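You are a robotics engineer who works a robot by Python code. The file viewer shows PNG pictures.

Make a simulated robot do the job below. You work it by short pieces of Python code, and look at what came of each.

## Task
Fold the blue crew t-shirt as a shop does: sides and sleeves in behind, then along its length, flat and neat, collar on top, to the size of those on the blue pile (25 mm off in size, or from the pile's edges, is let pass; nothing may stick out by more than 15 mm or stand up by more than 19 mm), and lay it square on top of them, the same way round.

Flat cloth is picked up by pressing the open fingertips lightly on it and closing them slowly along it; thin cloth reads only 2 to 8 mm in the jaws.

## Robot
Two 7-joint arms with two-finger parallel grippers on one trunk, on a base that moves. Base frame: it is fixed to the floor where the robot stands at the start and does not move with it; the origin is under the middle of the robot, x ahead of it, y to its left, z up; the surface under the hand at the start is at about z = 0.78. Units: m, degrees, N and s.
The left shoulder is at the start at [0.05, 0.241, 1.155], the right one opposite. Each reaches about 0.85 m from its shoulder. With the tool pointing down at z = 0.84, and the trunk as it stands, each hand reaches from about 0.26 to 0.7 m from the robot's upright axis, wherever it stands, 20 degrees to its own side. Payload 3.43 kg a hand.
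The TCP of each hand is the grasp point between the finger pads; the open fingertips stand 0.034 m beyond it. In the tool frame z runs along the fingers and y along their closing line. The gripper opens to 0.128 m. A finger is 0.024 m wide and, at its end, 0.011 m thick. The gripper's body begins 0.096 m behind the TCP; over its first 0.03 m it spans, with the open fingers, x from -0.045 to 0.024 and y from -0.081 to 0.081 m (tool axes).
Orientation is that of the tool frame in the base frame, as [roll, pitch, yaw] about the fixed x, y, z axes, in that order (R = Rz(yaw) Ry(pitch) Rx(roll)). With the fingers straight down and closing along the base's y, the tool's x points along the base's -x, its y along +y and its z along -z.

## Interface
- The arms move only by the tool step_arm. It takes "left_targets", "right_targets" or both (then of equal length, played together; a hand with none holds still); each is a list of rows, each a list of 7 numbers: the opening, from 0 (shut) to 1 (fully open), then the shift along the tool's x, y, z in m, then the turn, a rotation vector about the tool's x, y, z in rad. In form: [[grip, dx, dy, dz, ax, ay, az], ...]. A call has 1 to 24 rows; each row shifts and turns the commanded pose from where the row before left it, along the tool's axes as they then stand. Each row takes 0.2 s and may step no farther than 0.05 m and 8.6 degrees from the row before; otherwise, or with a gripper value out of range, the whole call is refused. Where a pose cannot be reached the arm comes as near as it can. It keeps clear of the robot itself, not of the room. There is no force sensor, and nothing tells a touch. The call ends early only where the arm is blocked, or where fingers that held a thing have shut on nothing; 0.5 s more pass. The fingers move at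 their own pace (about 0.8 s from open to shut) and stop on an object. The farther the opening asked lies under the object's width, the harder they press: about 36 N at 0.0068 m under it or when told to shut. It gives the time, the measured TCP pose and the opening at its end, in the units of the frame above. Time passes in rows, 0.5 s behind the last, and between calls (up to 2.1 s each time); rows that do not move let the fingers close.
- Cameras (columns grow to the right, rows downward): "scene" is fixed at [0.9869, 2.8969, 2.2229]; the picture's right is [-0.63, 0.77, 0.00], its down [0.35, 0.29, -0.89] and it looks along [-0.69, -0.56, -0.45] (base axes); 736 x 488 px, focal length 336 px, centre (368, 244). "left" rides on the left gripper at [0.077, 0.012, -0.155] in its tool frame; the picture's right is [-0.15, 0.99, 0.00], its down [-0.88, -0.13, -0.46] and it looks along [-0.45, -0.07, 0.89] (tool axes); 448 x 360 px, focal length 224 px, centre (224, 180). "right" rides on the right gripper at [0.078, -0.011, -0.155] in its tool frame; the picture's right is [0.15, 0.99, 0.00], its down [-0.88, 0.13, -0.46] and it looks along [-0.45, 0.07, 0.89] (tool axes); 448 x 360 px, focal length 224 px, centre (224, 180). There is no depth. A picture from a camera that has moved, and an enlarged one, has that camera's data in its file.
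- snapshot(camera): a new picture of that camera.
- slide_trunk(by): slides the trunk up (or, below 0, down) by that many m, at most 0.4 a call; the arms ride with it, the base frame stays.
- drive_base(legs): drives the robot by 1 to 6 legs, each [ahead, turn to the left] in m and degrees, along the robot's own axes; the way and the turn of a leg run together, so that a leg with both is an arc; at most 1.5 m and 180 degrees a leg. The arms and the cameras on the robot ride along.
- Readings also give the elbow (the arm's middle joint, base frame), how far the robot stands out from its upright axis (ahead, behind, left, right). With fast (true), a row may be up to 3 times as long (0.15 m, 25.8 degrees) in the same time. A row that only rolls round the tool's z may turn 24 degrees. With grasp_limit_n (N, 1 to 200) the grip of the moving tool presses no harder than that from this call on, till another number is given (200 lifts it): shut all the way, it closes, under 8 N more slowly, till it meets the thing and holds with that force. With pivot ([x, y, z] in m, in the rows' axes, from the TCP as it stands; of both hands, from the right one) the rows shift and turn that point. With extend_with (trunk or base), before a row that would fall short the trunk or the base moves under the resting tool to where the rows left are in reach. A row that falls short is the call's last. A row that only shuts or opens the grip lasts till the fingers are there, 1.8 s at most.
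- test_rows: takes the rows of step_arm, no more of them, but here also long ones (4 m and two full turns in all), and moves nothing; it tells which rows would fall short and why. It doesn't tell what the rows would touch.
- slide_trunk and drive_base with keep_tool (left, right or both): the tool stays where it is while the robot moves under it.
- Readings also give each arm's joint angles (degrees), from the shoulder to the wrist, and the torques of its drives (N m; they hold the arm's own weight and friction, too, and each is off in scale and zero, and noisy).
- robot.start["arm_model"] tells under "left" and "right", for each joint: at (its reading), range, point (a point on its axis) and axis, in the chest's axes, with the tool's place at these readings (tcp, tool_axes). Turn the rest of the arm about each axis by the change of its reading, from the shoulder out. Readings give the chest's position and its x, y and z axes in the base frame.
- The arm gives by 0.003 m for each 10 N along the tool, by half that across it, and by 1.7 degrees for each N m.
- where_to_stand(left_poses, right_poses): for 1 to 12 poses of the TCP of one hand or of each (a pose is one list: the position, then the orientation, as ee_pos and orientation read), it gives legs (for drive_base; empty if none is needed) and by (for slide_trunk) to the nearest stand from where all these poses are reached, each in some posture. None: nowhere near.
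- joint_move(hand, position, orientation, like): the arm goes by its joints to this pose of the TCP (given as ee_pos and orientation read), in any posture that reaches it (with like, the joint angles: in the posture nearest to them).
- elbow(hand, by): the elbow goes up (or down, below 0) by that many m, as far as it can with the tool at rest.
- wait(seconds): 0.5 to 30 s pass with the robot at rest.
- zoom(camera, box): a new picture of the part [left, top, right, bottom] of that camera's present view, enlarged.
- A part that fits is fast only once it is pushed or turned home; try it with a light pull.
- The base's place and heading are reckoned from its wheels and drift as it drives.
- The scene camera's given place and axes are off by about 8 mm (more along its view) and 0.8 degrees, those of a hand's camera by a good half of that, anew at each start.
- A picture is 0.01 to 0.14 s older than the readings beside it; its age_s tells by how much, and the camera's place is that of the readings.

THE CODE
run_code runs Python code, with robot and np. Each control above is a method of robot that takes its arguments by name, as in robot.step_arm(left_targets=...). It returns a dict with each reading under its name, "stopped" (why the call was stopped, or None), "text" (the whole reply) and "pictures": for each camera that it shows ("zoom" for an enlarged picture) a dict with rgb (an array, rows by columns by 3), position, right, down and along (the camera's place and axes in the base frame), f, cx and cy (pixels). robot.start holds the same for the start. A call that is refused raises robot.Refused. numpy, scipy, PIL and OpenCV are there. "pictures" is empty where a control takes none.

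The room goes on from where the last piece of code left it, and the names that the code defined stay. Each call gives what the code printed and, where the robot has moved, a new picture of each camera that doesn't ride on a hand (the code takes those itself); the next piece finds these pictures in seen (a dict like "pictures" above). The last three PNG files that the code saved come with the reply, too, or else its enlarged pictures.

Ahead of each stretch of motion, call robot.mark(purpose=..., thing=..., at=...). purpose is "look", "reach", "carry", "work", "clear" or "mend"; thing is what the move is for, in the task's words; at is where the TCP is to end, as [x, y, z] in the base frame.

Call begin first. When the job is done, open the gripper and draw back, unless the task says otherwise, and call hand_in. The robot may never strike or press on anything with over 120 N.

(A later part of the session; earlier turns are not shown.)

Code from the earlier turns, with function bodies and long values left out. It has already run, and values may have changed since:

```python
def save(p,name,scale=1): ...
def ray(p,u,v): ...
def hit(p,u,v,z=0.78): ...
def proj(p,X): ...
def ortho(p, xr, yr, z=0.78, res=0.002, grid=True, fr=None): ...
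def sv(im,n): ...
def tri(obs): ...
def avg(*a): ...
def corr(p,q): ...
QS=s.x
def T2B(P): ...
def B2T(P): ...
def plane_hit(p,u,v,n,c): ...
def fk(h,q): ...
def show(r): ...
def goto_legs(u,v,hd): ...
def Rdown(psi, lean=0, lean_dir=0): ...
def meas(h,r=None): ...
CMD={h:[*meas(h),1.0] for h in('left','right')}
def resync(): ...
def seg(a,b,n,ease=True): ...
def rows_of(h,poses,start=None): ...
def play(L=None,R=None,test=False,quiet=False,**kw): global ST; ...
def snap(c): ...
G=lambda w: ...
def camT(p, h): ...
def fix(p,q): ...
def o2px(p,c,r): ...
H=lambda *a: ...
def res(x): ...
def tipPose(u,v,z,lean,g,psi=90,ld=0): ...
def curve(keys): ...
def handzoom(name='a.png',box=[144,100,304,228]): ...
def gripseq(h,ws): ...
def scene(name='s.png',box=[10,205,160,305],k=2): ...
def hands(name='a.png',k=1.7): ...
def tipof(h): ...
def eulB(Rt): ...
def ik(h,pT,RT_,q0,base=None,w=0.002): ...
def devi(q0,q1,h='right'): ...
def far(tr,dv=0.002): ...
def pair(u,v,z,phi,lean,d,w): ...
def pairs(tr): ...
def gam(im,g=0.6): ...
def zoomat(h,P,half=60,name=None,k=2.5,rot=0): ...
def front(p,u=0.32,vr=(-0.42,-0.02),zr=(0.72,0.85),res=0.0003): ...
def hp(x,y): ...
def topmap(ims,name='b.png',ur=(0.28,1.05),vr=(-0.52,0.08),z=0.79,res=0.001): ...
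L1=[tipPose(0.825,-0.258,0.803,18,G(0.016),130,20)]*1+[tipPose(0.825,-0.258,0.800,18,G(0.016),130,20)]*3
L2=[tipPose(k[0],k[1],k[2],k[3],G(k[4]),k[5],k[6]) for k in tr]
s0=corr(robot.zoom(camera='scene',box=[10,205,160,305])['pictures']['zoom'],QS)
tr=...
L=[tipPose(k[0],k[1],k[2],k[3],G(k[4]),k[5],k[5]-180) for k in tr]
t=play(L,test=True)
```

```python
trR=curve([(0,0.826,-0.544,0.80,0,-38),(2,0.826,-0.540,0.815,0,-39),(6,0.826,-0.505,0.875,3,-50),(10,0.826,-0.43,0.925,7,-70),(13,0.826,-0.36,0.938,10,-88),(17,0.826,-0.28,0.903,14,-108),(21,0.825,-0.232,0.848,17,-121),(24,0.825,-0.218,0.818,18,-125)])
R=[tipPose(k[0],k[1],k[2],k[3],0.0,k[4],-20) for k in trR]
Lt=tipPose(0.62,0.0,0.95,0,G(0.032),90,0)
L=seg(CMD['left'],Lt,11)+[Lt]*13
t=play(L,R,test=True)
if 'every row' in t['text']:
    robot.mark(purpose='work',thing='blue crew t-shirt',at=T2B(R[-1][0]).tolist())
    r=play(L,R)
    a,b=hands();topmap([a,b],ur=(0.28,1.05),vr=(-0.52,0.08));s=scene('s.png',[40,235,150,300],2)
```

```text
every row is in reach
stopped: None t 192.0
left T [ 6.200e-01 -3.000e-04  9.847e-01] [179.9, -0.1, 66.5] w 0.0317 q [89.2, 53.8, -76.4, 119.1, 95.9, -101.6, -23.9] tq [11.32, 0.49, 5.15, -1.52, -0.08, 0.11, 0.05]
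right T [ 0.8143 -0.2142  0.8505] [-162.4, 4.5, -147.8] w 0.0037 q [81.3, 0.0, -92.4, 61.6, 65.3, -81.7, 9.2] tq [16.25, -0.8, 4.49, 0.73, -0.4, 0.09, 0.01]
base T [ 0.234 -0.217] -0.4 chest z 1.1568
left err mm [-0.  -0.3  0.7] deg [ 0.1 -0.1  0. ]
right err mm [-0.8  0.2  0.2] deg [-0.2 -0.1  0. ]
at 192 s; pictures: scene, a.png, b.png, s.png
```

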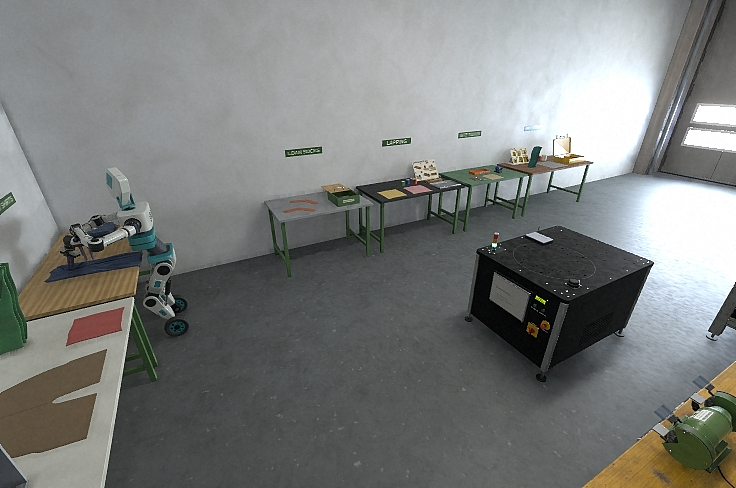

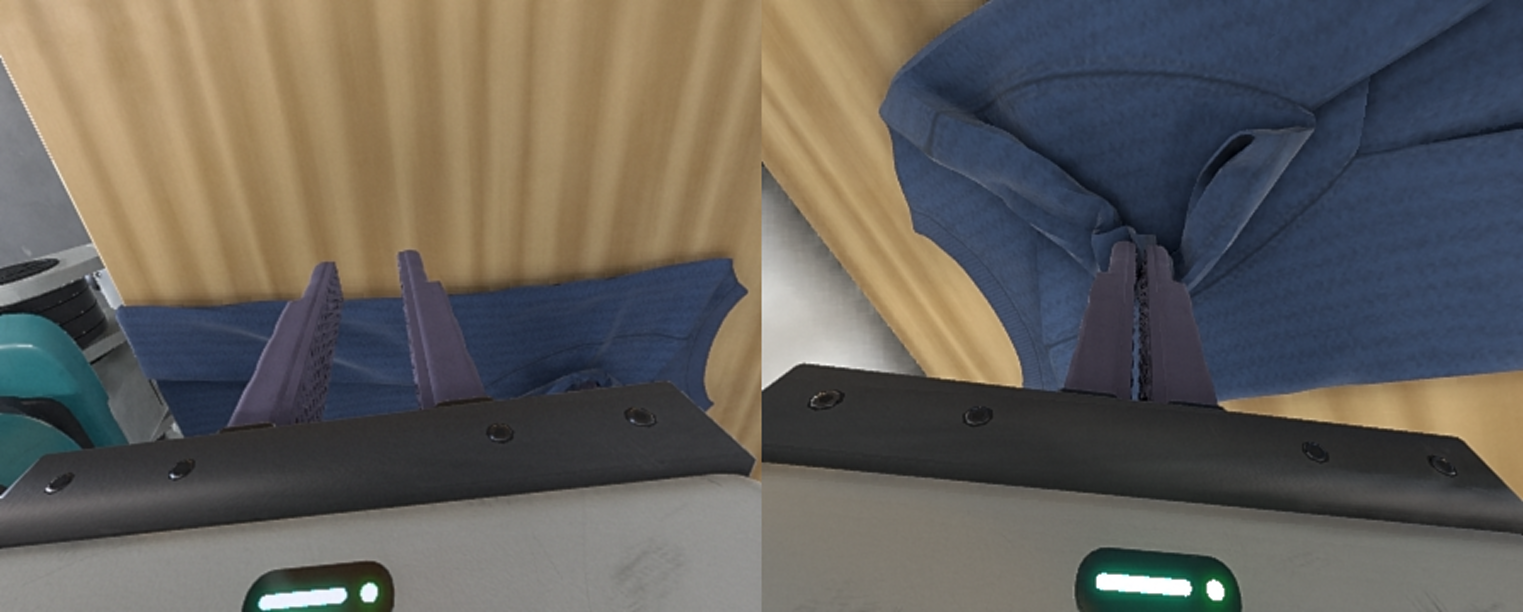

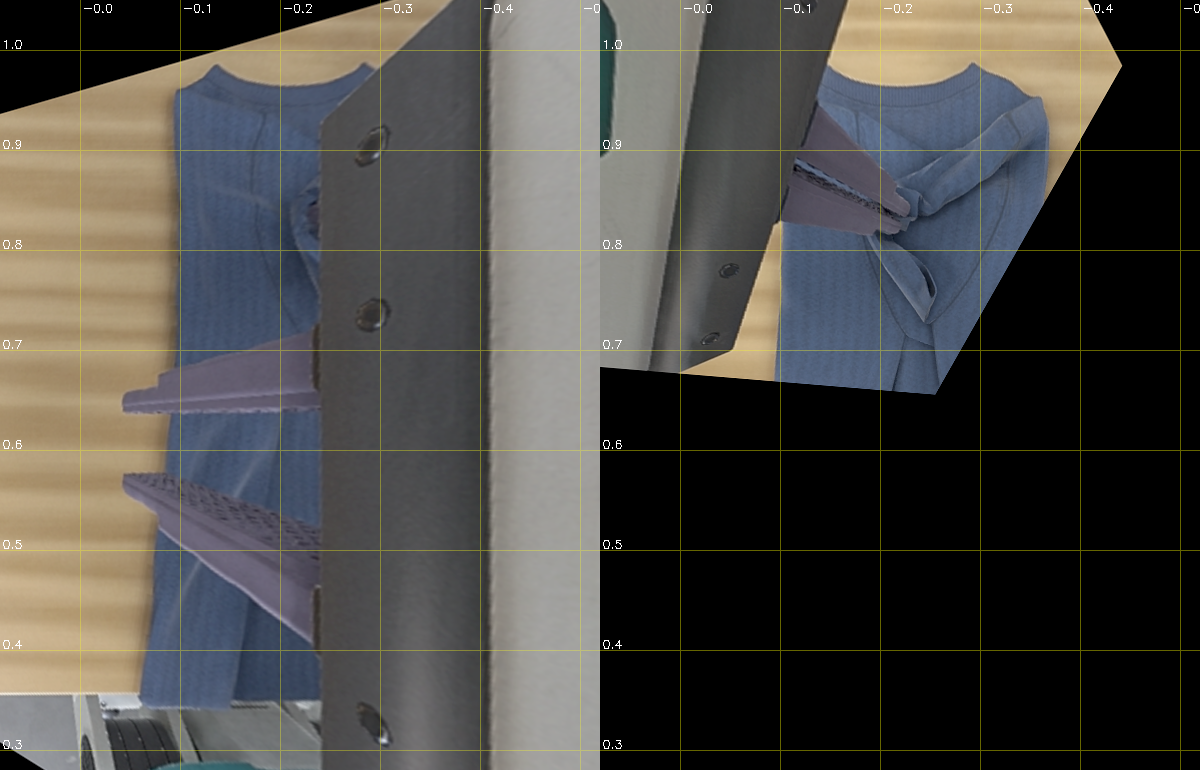

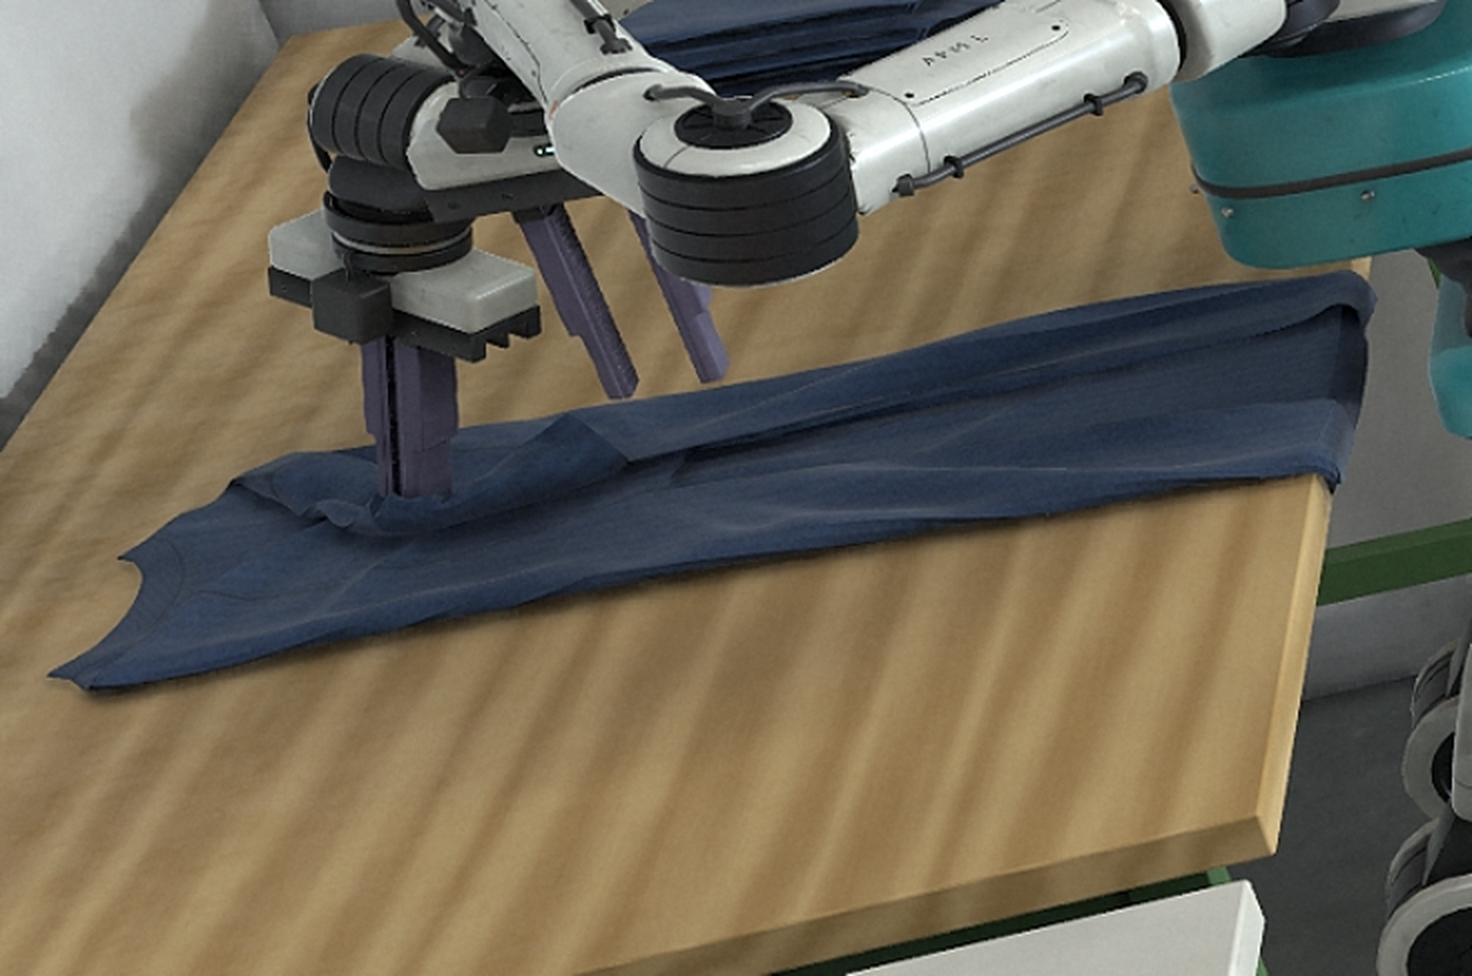

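```python
tr=curve([(0,0.825,-0.218,0.818,18,0.0,-125,-20),(1,0.825,-0.219,0.814,17,0.014,-125,-10),(4,0.824,-0.222,0.810,13,0.03,-123,25),(7,0.823,-0.225,0.804,13,0.058,-117,60),(11,0.824,-0.175,0.8015,14,0.064,-110,68),(15,0.822,-0.125,0.7995,16,0.064,-104,70),(17,0.815,-0.118,0.818,16,0.064,-102,68),(22,0.78,-0.22,0.91,8,0.06,-90,68)])
R=[tipPose(k[0],k[1],k[2],k[3],G(k[4]),k[5],k[6]) for k in tr]
t=play(None,R,test=True)
print(min(np.linalg.norm((p[0]-0.12*p[1][:,2])-(CMD['left'][0]-0.12*CMD['left'][1][:,2])) for p in R))
if 'every row' in t['text']:
    robot.mark(purpose='work',thing='blue crew t-shirt',at=T2B(R[14][0]).tolist())
    r=play(None,R)
    a,b=hands();topmap([a,b],ur=(0.28,1.05),vr=(-0.52,0.08));s=scene('s.png',[42,245,112,292],2)
```

```text
every row is in reach
0.2643869242907014
stopped: None t 197.3
left T [ 6.201e-01 -4.000e-04  9.848e-01] [179.9, -0.1, 66.5] w 0.0317 q [90.3, 53.9, -77.5, 119.1, 96.3, -101.1, -24.0] tq [10.85, 0.56, 5.18, -1.34, -0.09, 0.09, 0.04]
right T [ 0.7775 -0.2246  0.9443] [-177.1, 7.4, -113.5] w 0.059 q [87.8, 10.1, -81.9, 68.5, 86.6, -88.5, -32.0] tq [16.31, -0.56, 5.18, 0.25, 0.13, 0.21, -0.11]
base T [ 0.234 -0.217] -0.4 chest z 1.1558
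right err mm [-0.7 -0.2  0.6] deg [-0.   0.1 -0.1]
at 197 s; pictures: scene, a.png, b.png, s.png
```

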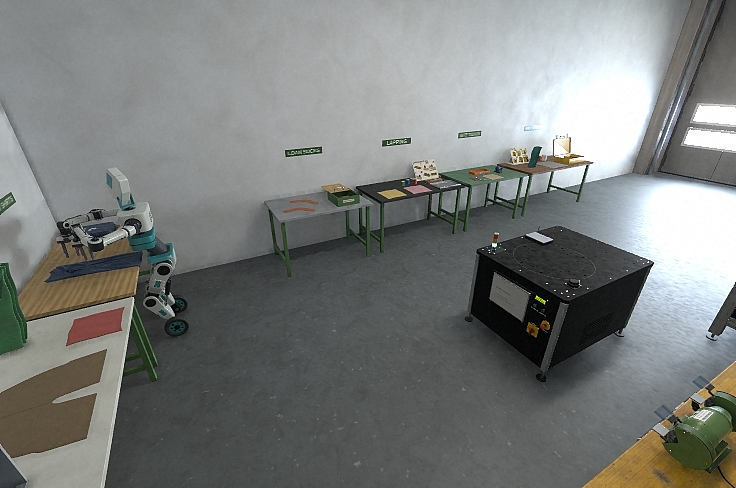

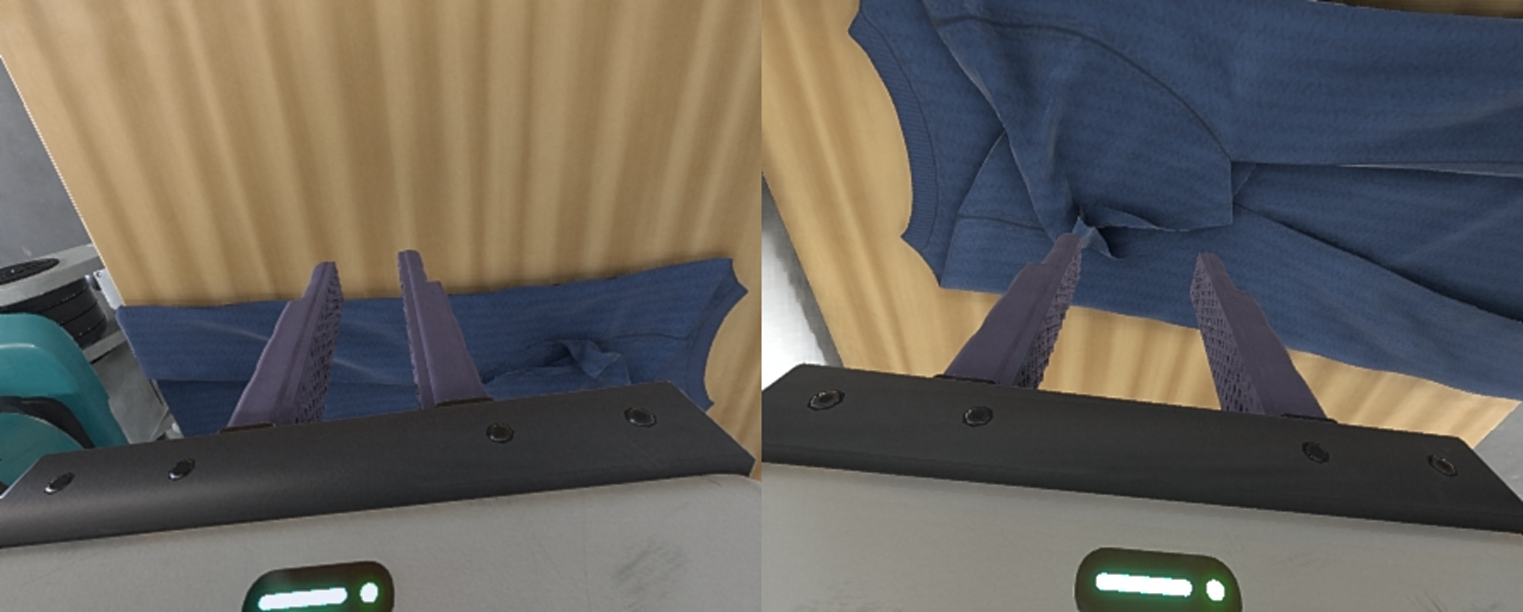

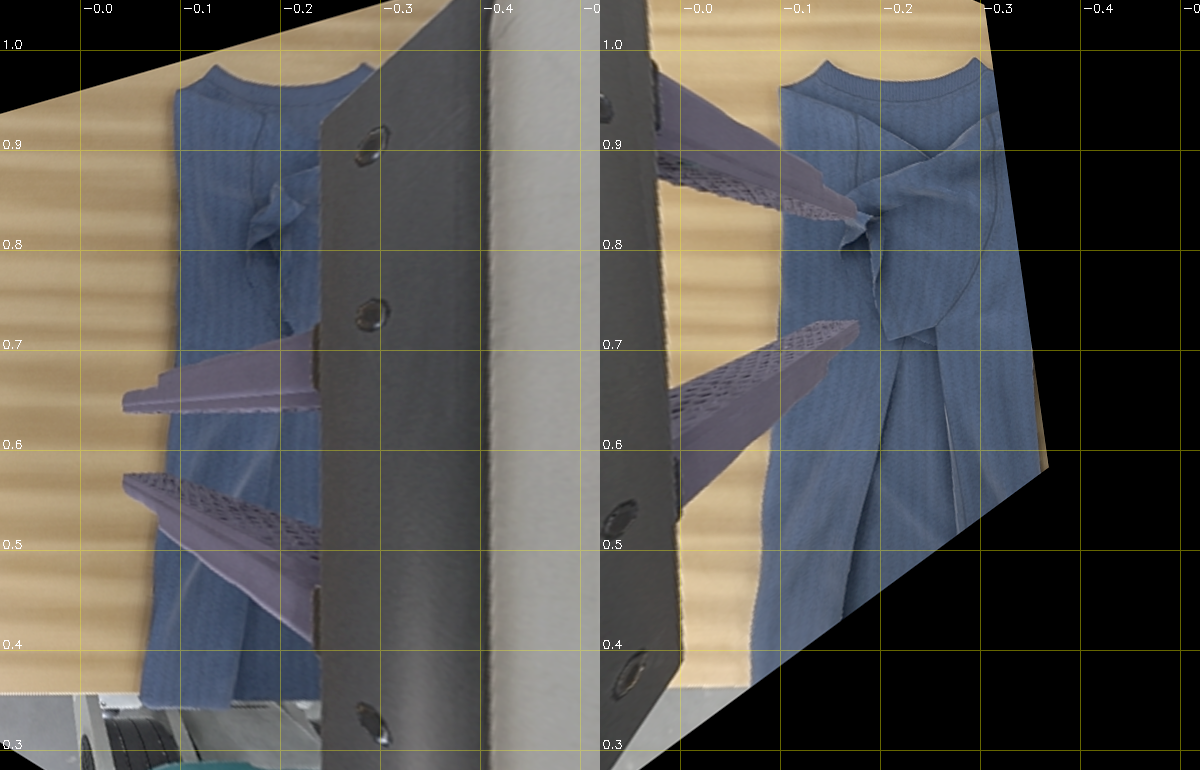

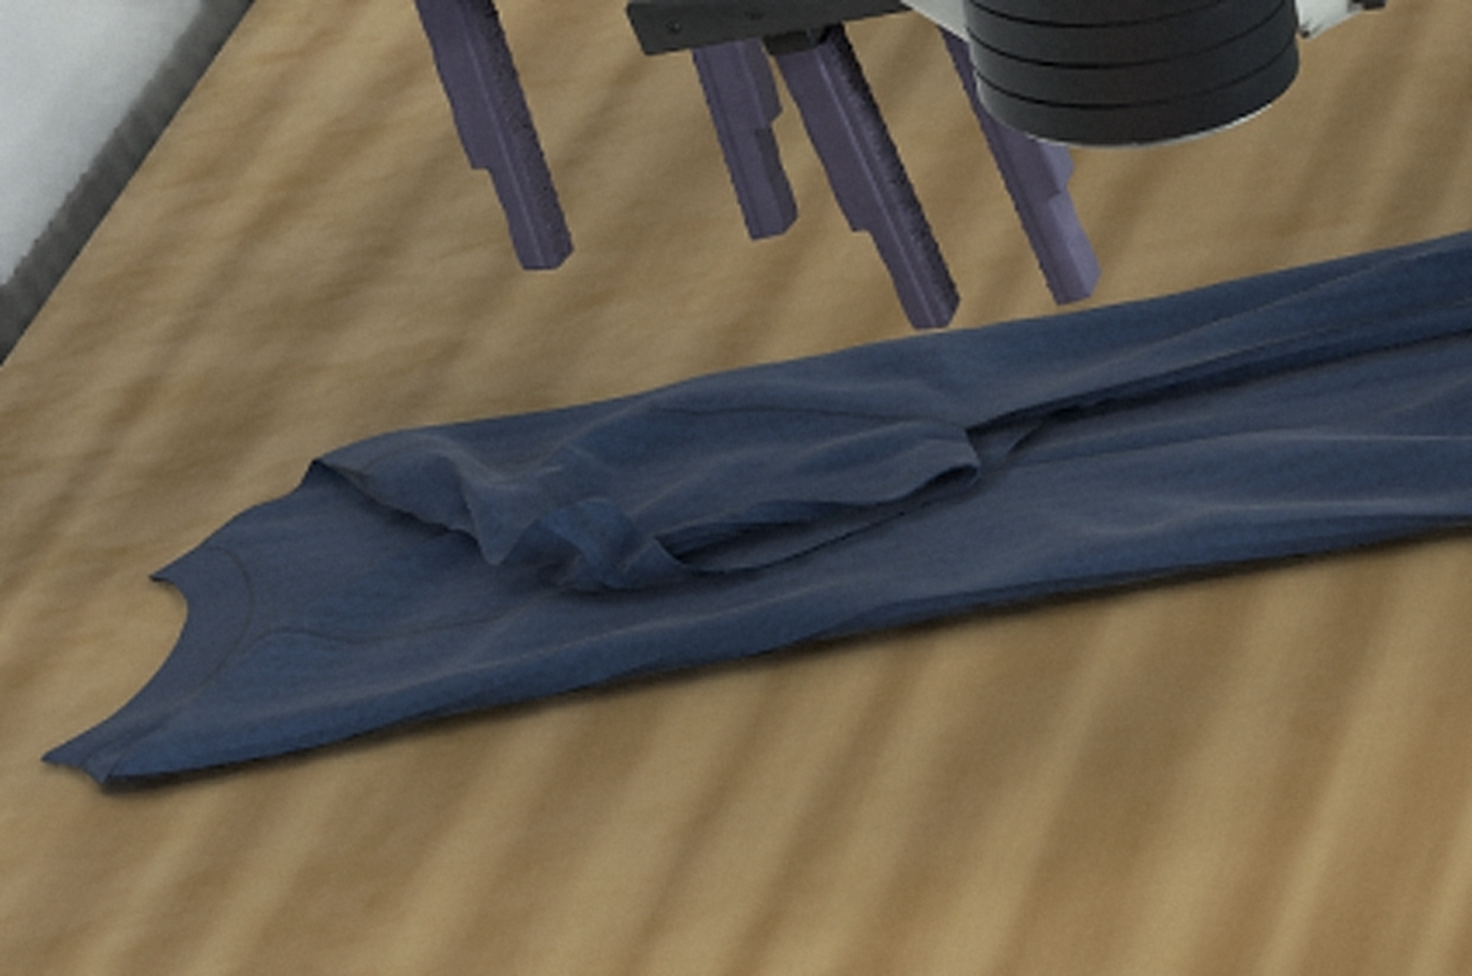

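```python
z1=zoomat('right',[0.83,-0.2,0.8],half=55,name='a.png',k=1.5)
z2=zoomat('left',[0.83,-0.2,0.8],half=40,name='b.png',k=1.5)
sv(gam(np.hstack([ortho(p,(0.7,0.95),(-0.33,-0.08),z=0.80,res=0.0004,fr=T2B) for p in (z1,z2)]),0.7),'c.png')
```

```text
at 197 s; pictures: a.png, b.png, c.png
```

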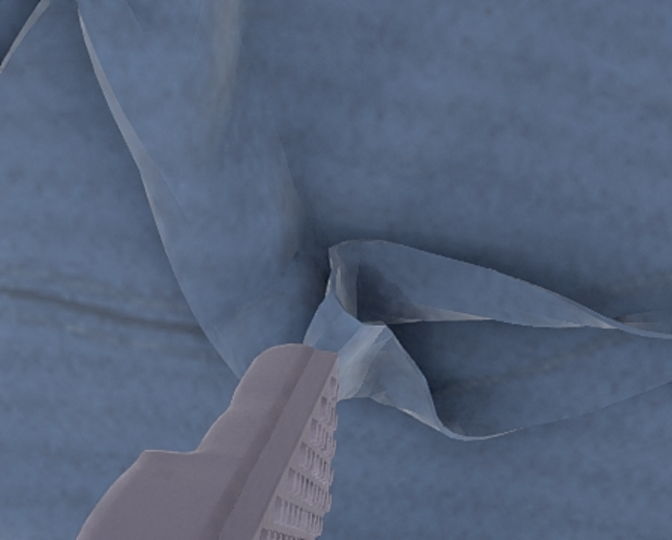

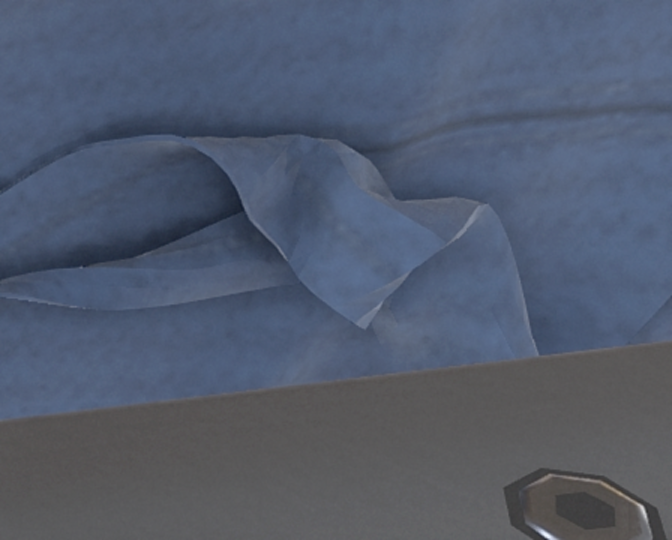

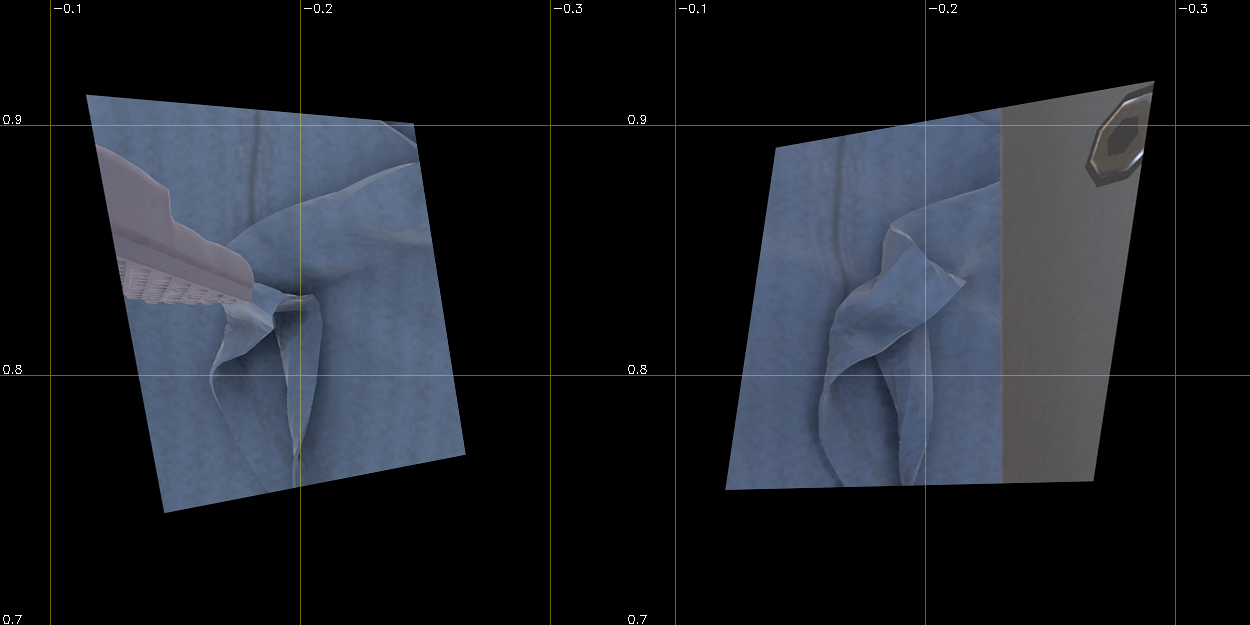

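```python
tr=curve([(0,0.78,-0.22,0.91,8,0.06,-90,68),(4,0.815,-0.25,0.835,11,0.018,-88,80),(6,0.822,-0.242,0.804,13,0.016,-86,90),(9,0.821,-0.205,0.8008,14,0.016,-86,90),(13,0.819,-0.155,0.7988,16,0.016,-86,90),(16,0.817,-0.117,0.7985,17,0.016,-86,88),(18,0.81,-0.115,0.82,17,0.016,-86,85),(22,0.75,-0.22,0.90,9,0.032,-88,80),(28,0.60,-0.38,0.95,0,0.032,-90,80)])
R=[tipPose(k[0],k[1],k[2],k[3],G(k[4]),k[5],k[6]) for k in tr]
t=play(None,R,test=True)
if 'every row' in t['text']:
    robot.mark(purpose='work',thing='blue crew t-shirt',at=T2B(R[15][0]).tolist())
    r=play(None,R)
    a,b=hands();topmap([a,b],ur=(0.28,1.05),vr=(-0.52,0.08));s=scene('s.png',[40,235,150,300],2)
```

```text
every row is in reach
stopped: None t 204.0
left T [ 6.201e-01 -1.000e-04  9.846e-01] [180.0, -0.1, 66.5] w 0.0317 q [89.9, 53.9, -76.8, 119.0, 96.3, -101.5, -23.9] tq [11.52, -0.43, 5.08, -1.31, -0.14, 0.03, 0.07]
right T [ 0.5987 -0.3797  0.9845] [-179.6, 0.2, -113.4] w 0.0326 q [90.9, 44.3, -77.8, 121.6, 97.1, -100.3, -12.4] tq [11.8, -0.19, 5.14, -1.28, 0.07, -0.03, -0.1]
base T [ 0.234 -0.217] -0.3 chest z 1.1547
right err mm [-1.3  0.3  0.5] deg [ 0.2 -0.4  0.1]
at 204 s; pictures: scene, a.png, b.png, s.png
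```

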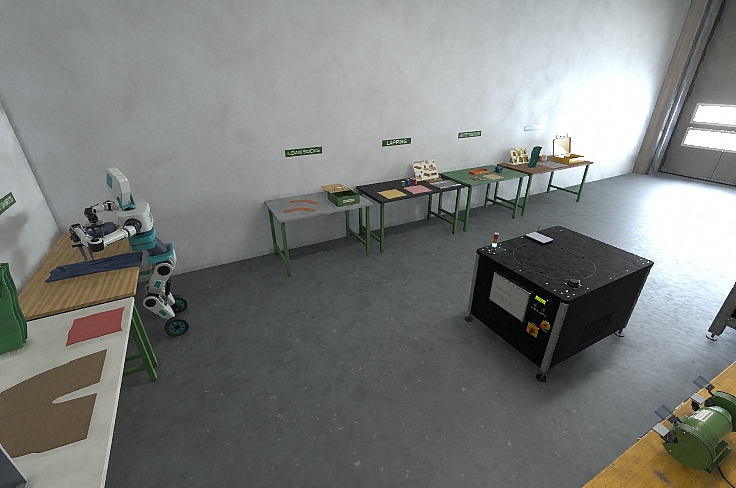

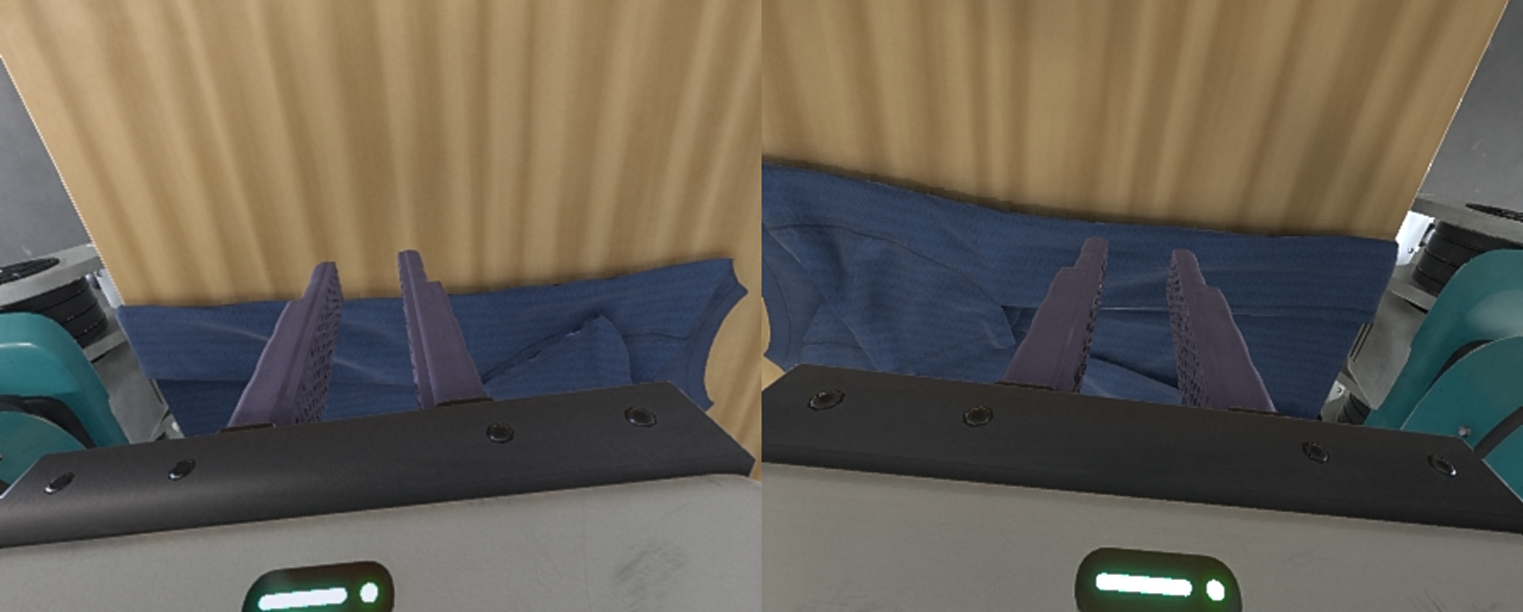

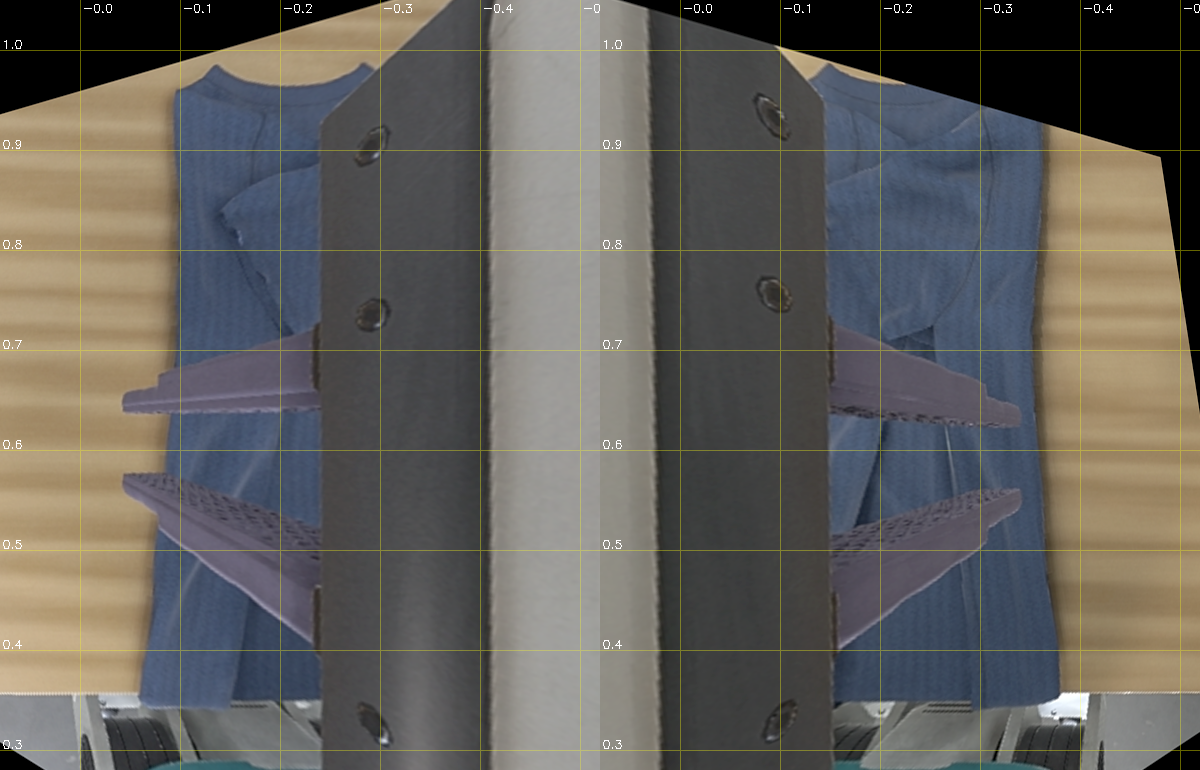

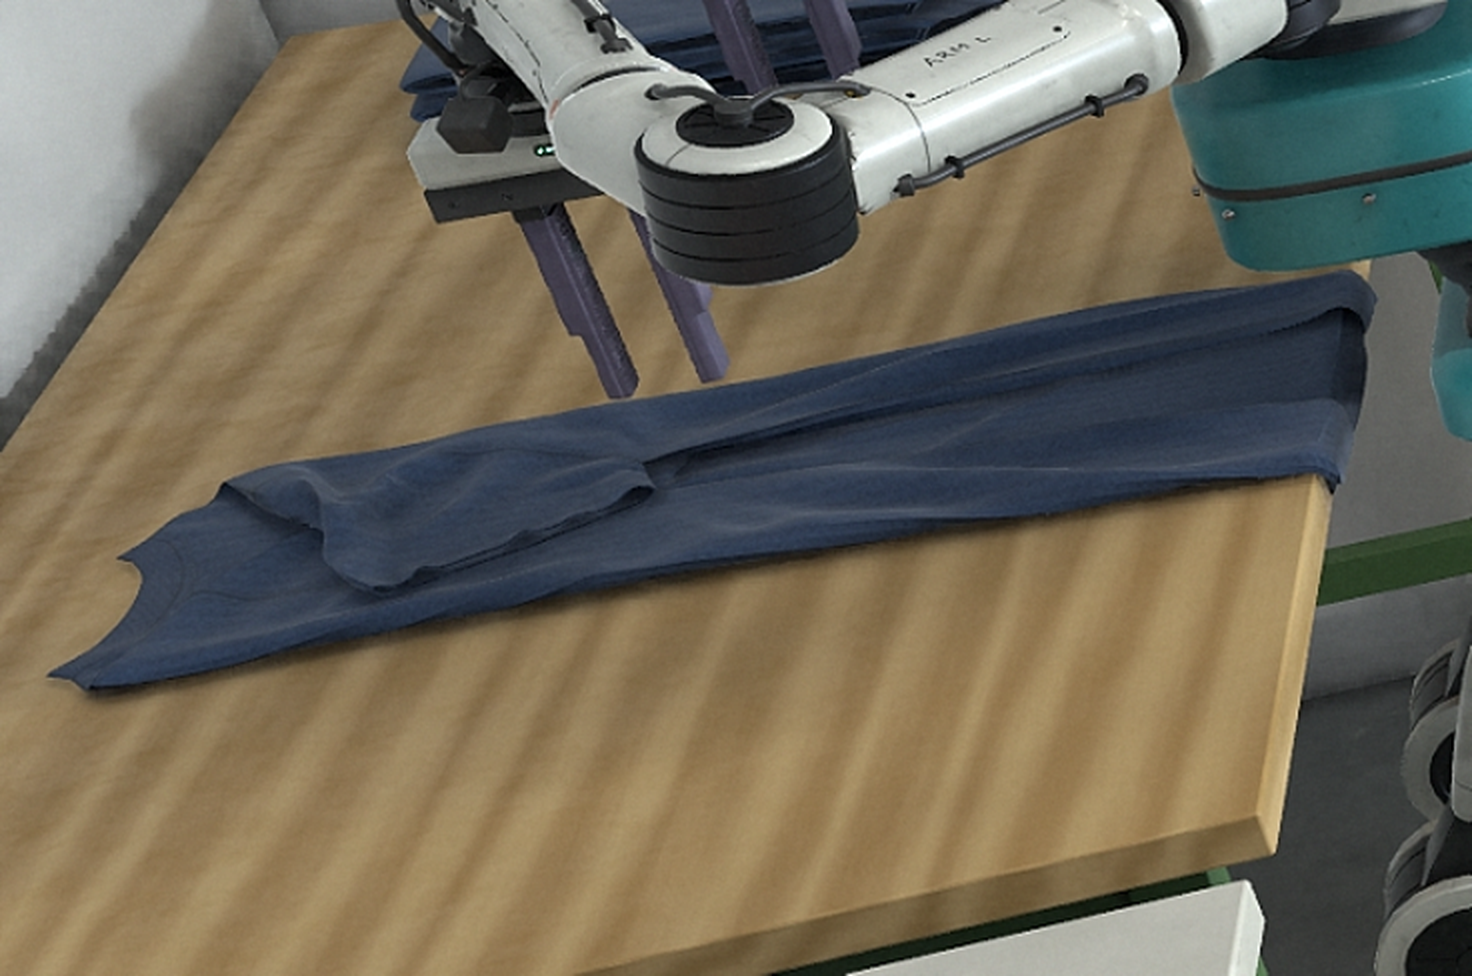

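```python
robot.mark(purpose='reach',thing='blue crew t-shirt',at=T2B([0.386,-0.12,0.82]).tolist())
r=robot.drive_base(legs=[[-0.13,0]]);ST=r;resync();show(r)
Lg=tipPose(0.386,-0.120,0.812,0,G(0.032),90);Rg=tipPose(0.386,-0.326,0.812,0,G(0.032),-90)
L=seg(CMD['left'],Lg,10);R=seg(CMD['right'],Rg,10)
t=play(L,R,test=True)
if 'every row' in t['text']:
    r=play(L,R)
    a,b=hands();topmap([a,b],ur=(0.28,0.7),vr=(-0.47,0.03),res=0.0007);s=scene('s.png',[90,240,150,280],2)
```

```text
stopped: None t 205.1
left T [ 4.851e-01 -2.000e-04  9.858e-01] [179.7, -0.1, 66.5] w 0.0317 q [89.9, 53.9, -76.8, 119.2, 96.2, -101.5, -23.9] tq [11.25, 0.26, 5.17, -1.55, -0.21, 0.16, 0.05]
right T [ 0.4637 -0.3796  0.9854] [-179.6, 0.1, -113.4] w 0.0326 q [91.0, 44.1, -77.8, 121.4, 97.1, -100.4, -12.4] tq [11.71, 0.4, 5.19, -0.95, -0.01, 0.1, -0.05]
base T [ 0.1   -0.216] -0.1 chest z 1.1546
every row is in reach
stopped: None t 207.6
left T [ 0.3873 -0.1197  0.8452] [-180.0, -0.2, 66.5] w 0.0317 q [74.2, 34.5, -91.5, 131.7, 73.3, -91.1, 7.5] tq [10.64, 0.68, 4.52, 0.96, -0.06, 0.19, 0.02]
right T [ 0.3868 -0.3265  0.8456] [-179.9, 0.0, -113.4] w 0.0326 q [74.4, 35.8, -91.6, 132.3, 73.3, -90.6, 6.2] tq [11.09, 0.77, 4.46, 1.56, 0.19, 0.19, -0.18]
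base T [ 0.1   -0.216] -0.1 chest z 1.1554
left err mm [ 1.3  0.3 -0.8] deg [0.2 0.  0. ]
right err mm [ 0.8 -0.5 -0.4] deg [ 0.  -0.1  0.1]
at 208 s; pictures: scene, a.png, b.png, s.png
```

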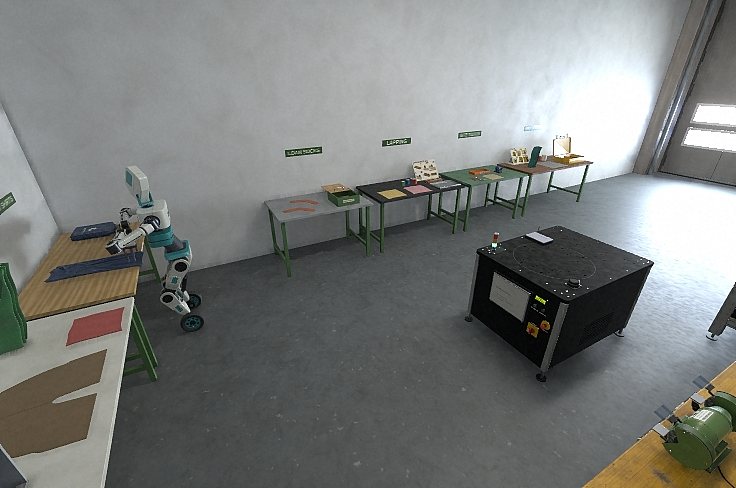

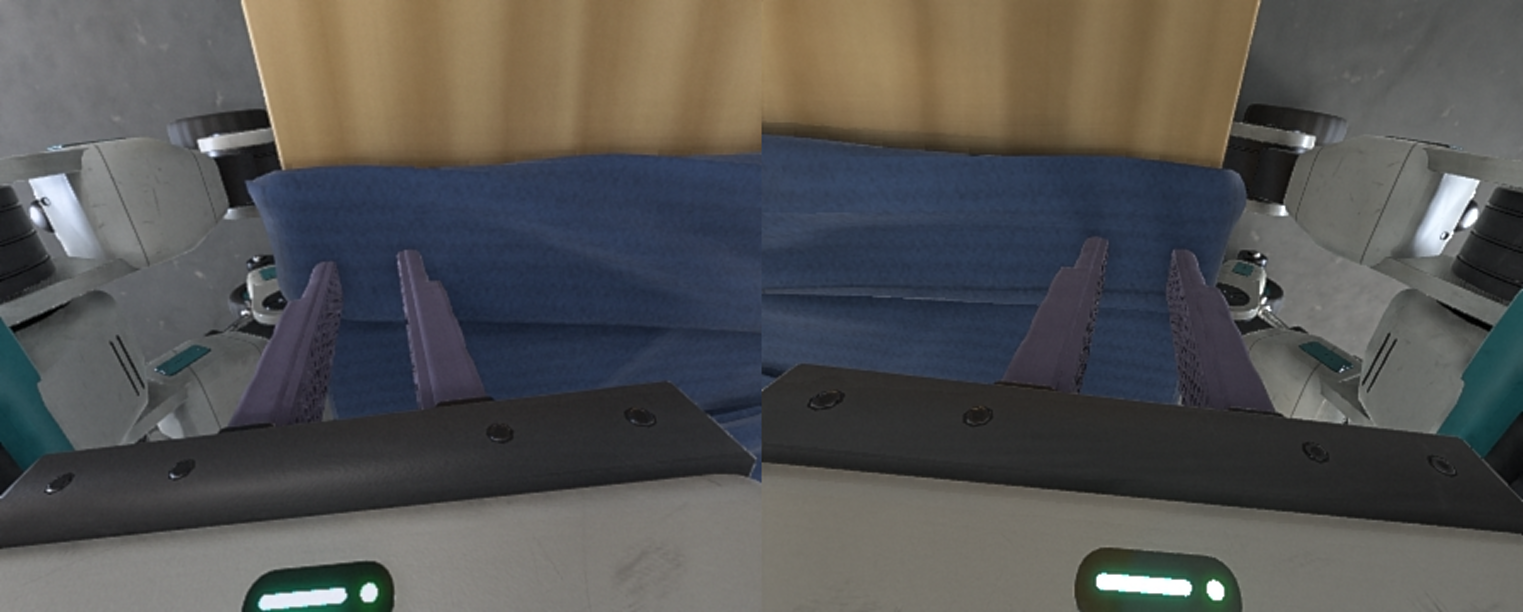

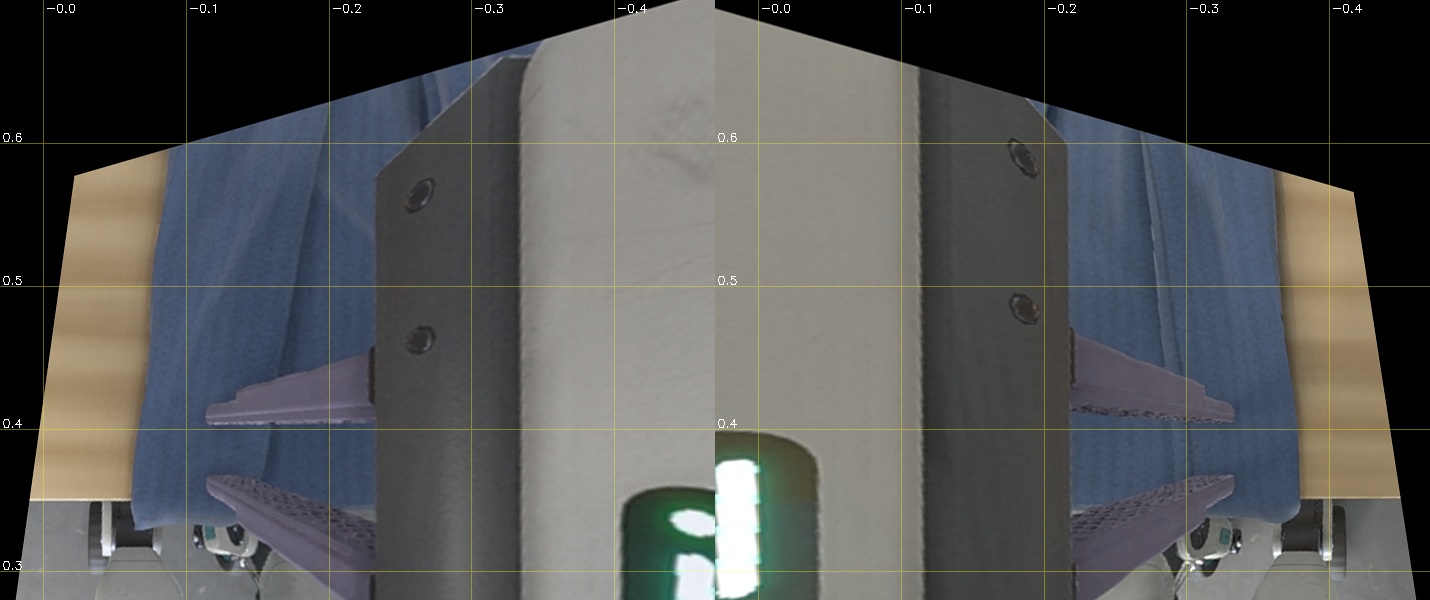

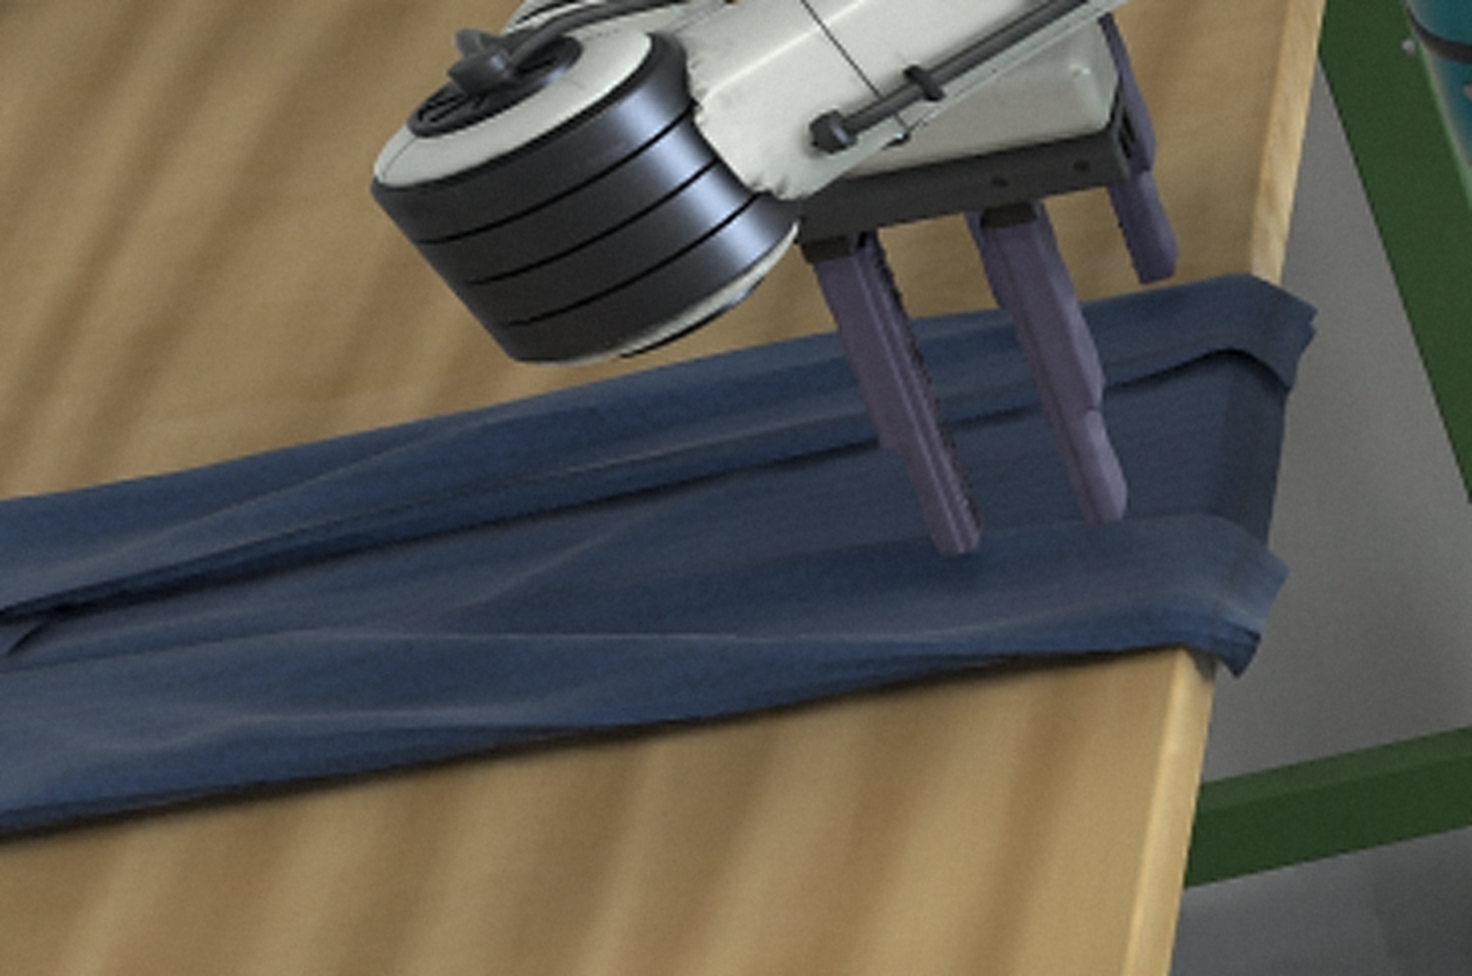

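```python
Lg=tipPose(0.386,-0.127,0.7867,0,G(0.032),90);Rg=tipPose(0.386,-0.319,0.7864,0,G(0.032),-90)
L=seg(CMD['left'],Lg,4)+[Lg];R=seg(CMD['right'],Rg,4)+[Rg]
robot.mark(purpose='reach',thing='blue crew t-shirt',at=T2B(Lg[0]).tolist())
r=play(L,R)
ws=[0.024,0.016,0.008,0,0,0]
r=play(gripseq('left',ws),gripseq('right',ws))
a,b=hands();s=scene('s.png',[90,240,150,280],2)
```

```text
stopped: None t 209.0
left T [ 0.3875 -0.1269  0.82  ] [-180.0, -0.1, 66.5] w 0.0317 q [71.5, 32.9, -94.0, 129.3, 69.1, -89.2, 7.3] tq [10.27, 0.19, 4.19, 1.21, -0.16, 0.23, 0.08]
right T [ 0.3871 -0.3196  0.8201] [-179.9, 0.0, -113.4] w 0.0326 q [72.6, 34.2, -95.1, 130.0, 69.3, -88.0, 6.4] tq [10.55, 0.55, 4.38, 1.9, 0.07, 0.2, -0.1]
base T [ 0.1   -0.216] -0.1 chest z 1.1551
left err mm [ 1.5  0.1 -0.7] deg [0.1 0.  0. ]
right err mm [ 1.1 -0.6 -0.3] deg [ 0.  -0.1  0.1]
stopped: None t 212.0
left T [ 0.3874 -0.1269  0.8207] [179.9, -0.1, 66.5] w 0.0024 q [71.5, 33.0, -93.9, 129.4, 69.1, -89.3, 7.5] tq [10.29, 0.21, 4.18, 1.08, 0.0, 0.1, 0.03]
right T [ 0.3874 -0.3191  0.82  ] [179.9, 0.2, -113.4] w 0.0029 q [72.5, 34.2, -94.9, 129.7, 69.5, -87.9, 6.1] tq [10.08, 0.38, 4.01, 1.69, 0.12, 0.15, -0.08]
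base T [ 0.1   -0.216] -0.1 chest z 1.1551
left err mm [1.4 0.1 0. ] deg [ 0.1 -0.1  0. ]
right err mm [ 1.4 -0.1 -0.4] deg [0.2 0.1 0.1]
at 213 s; pictures: scene, a.png, s.png
```

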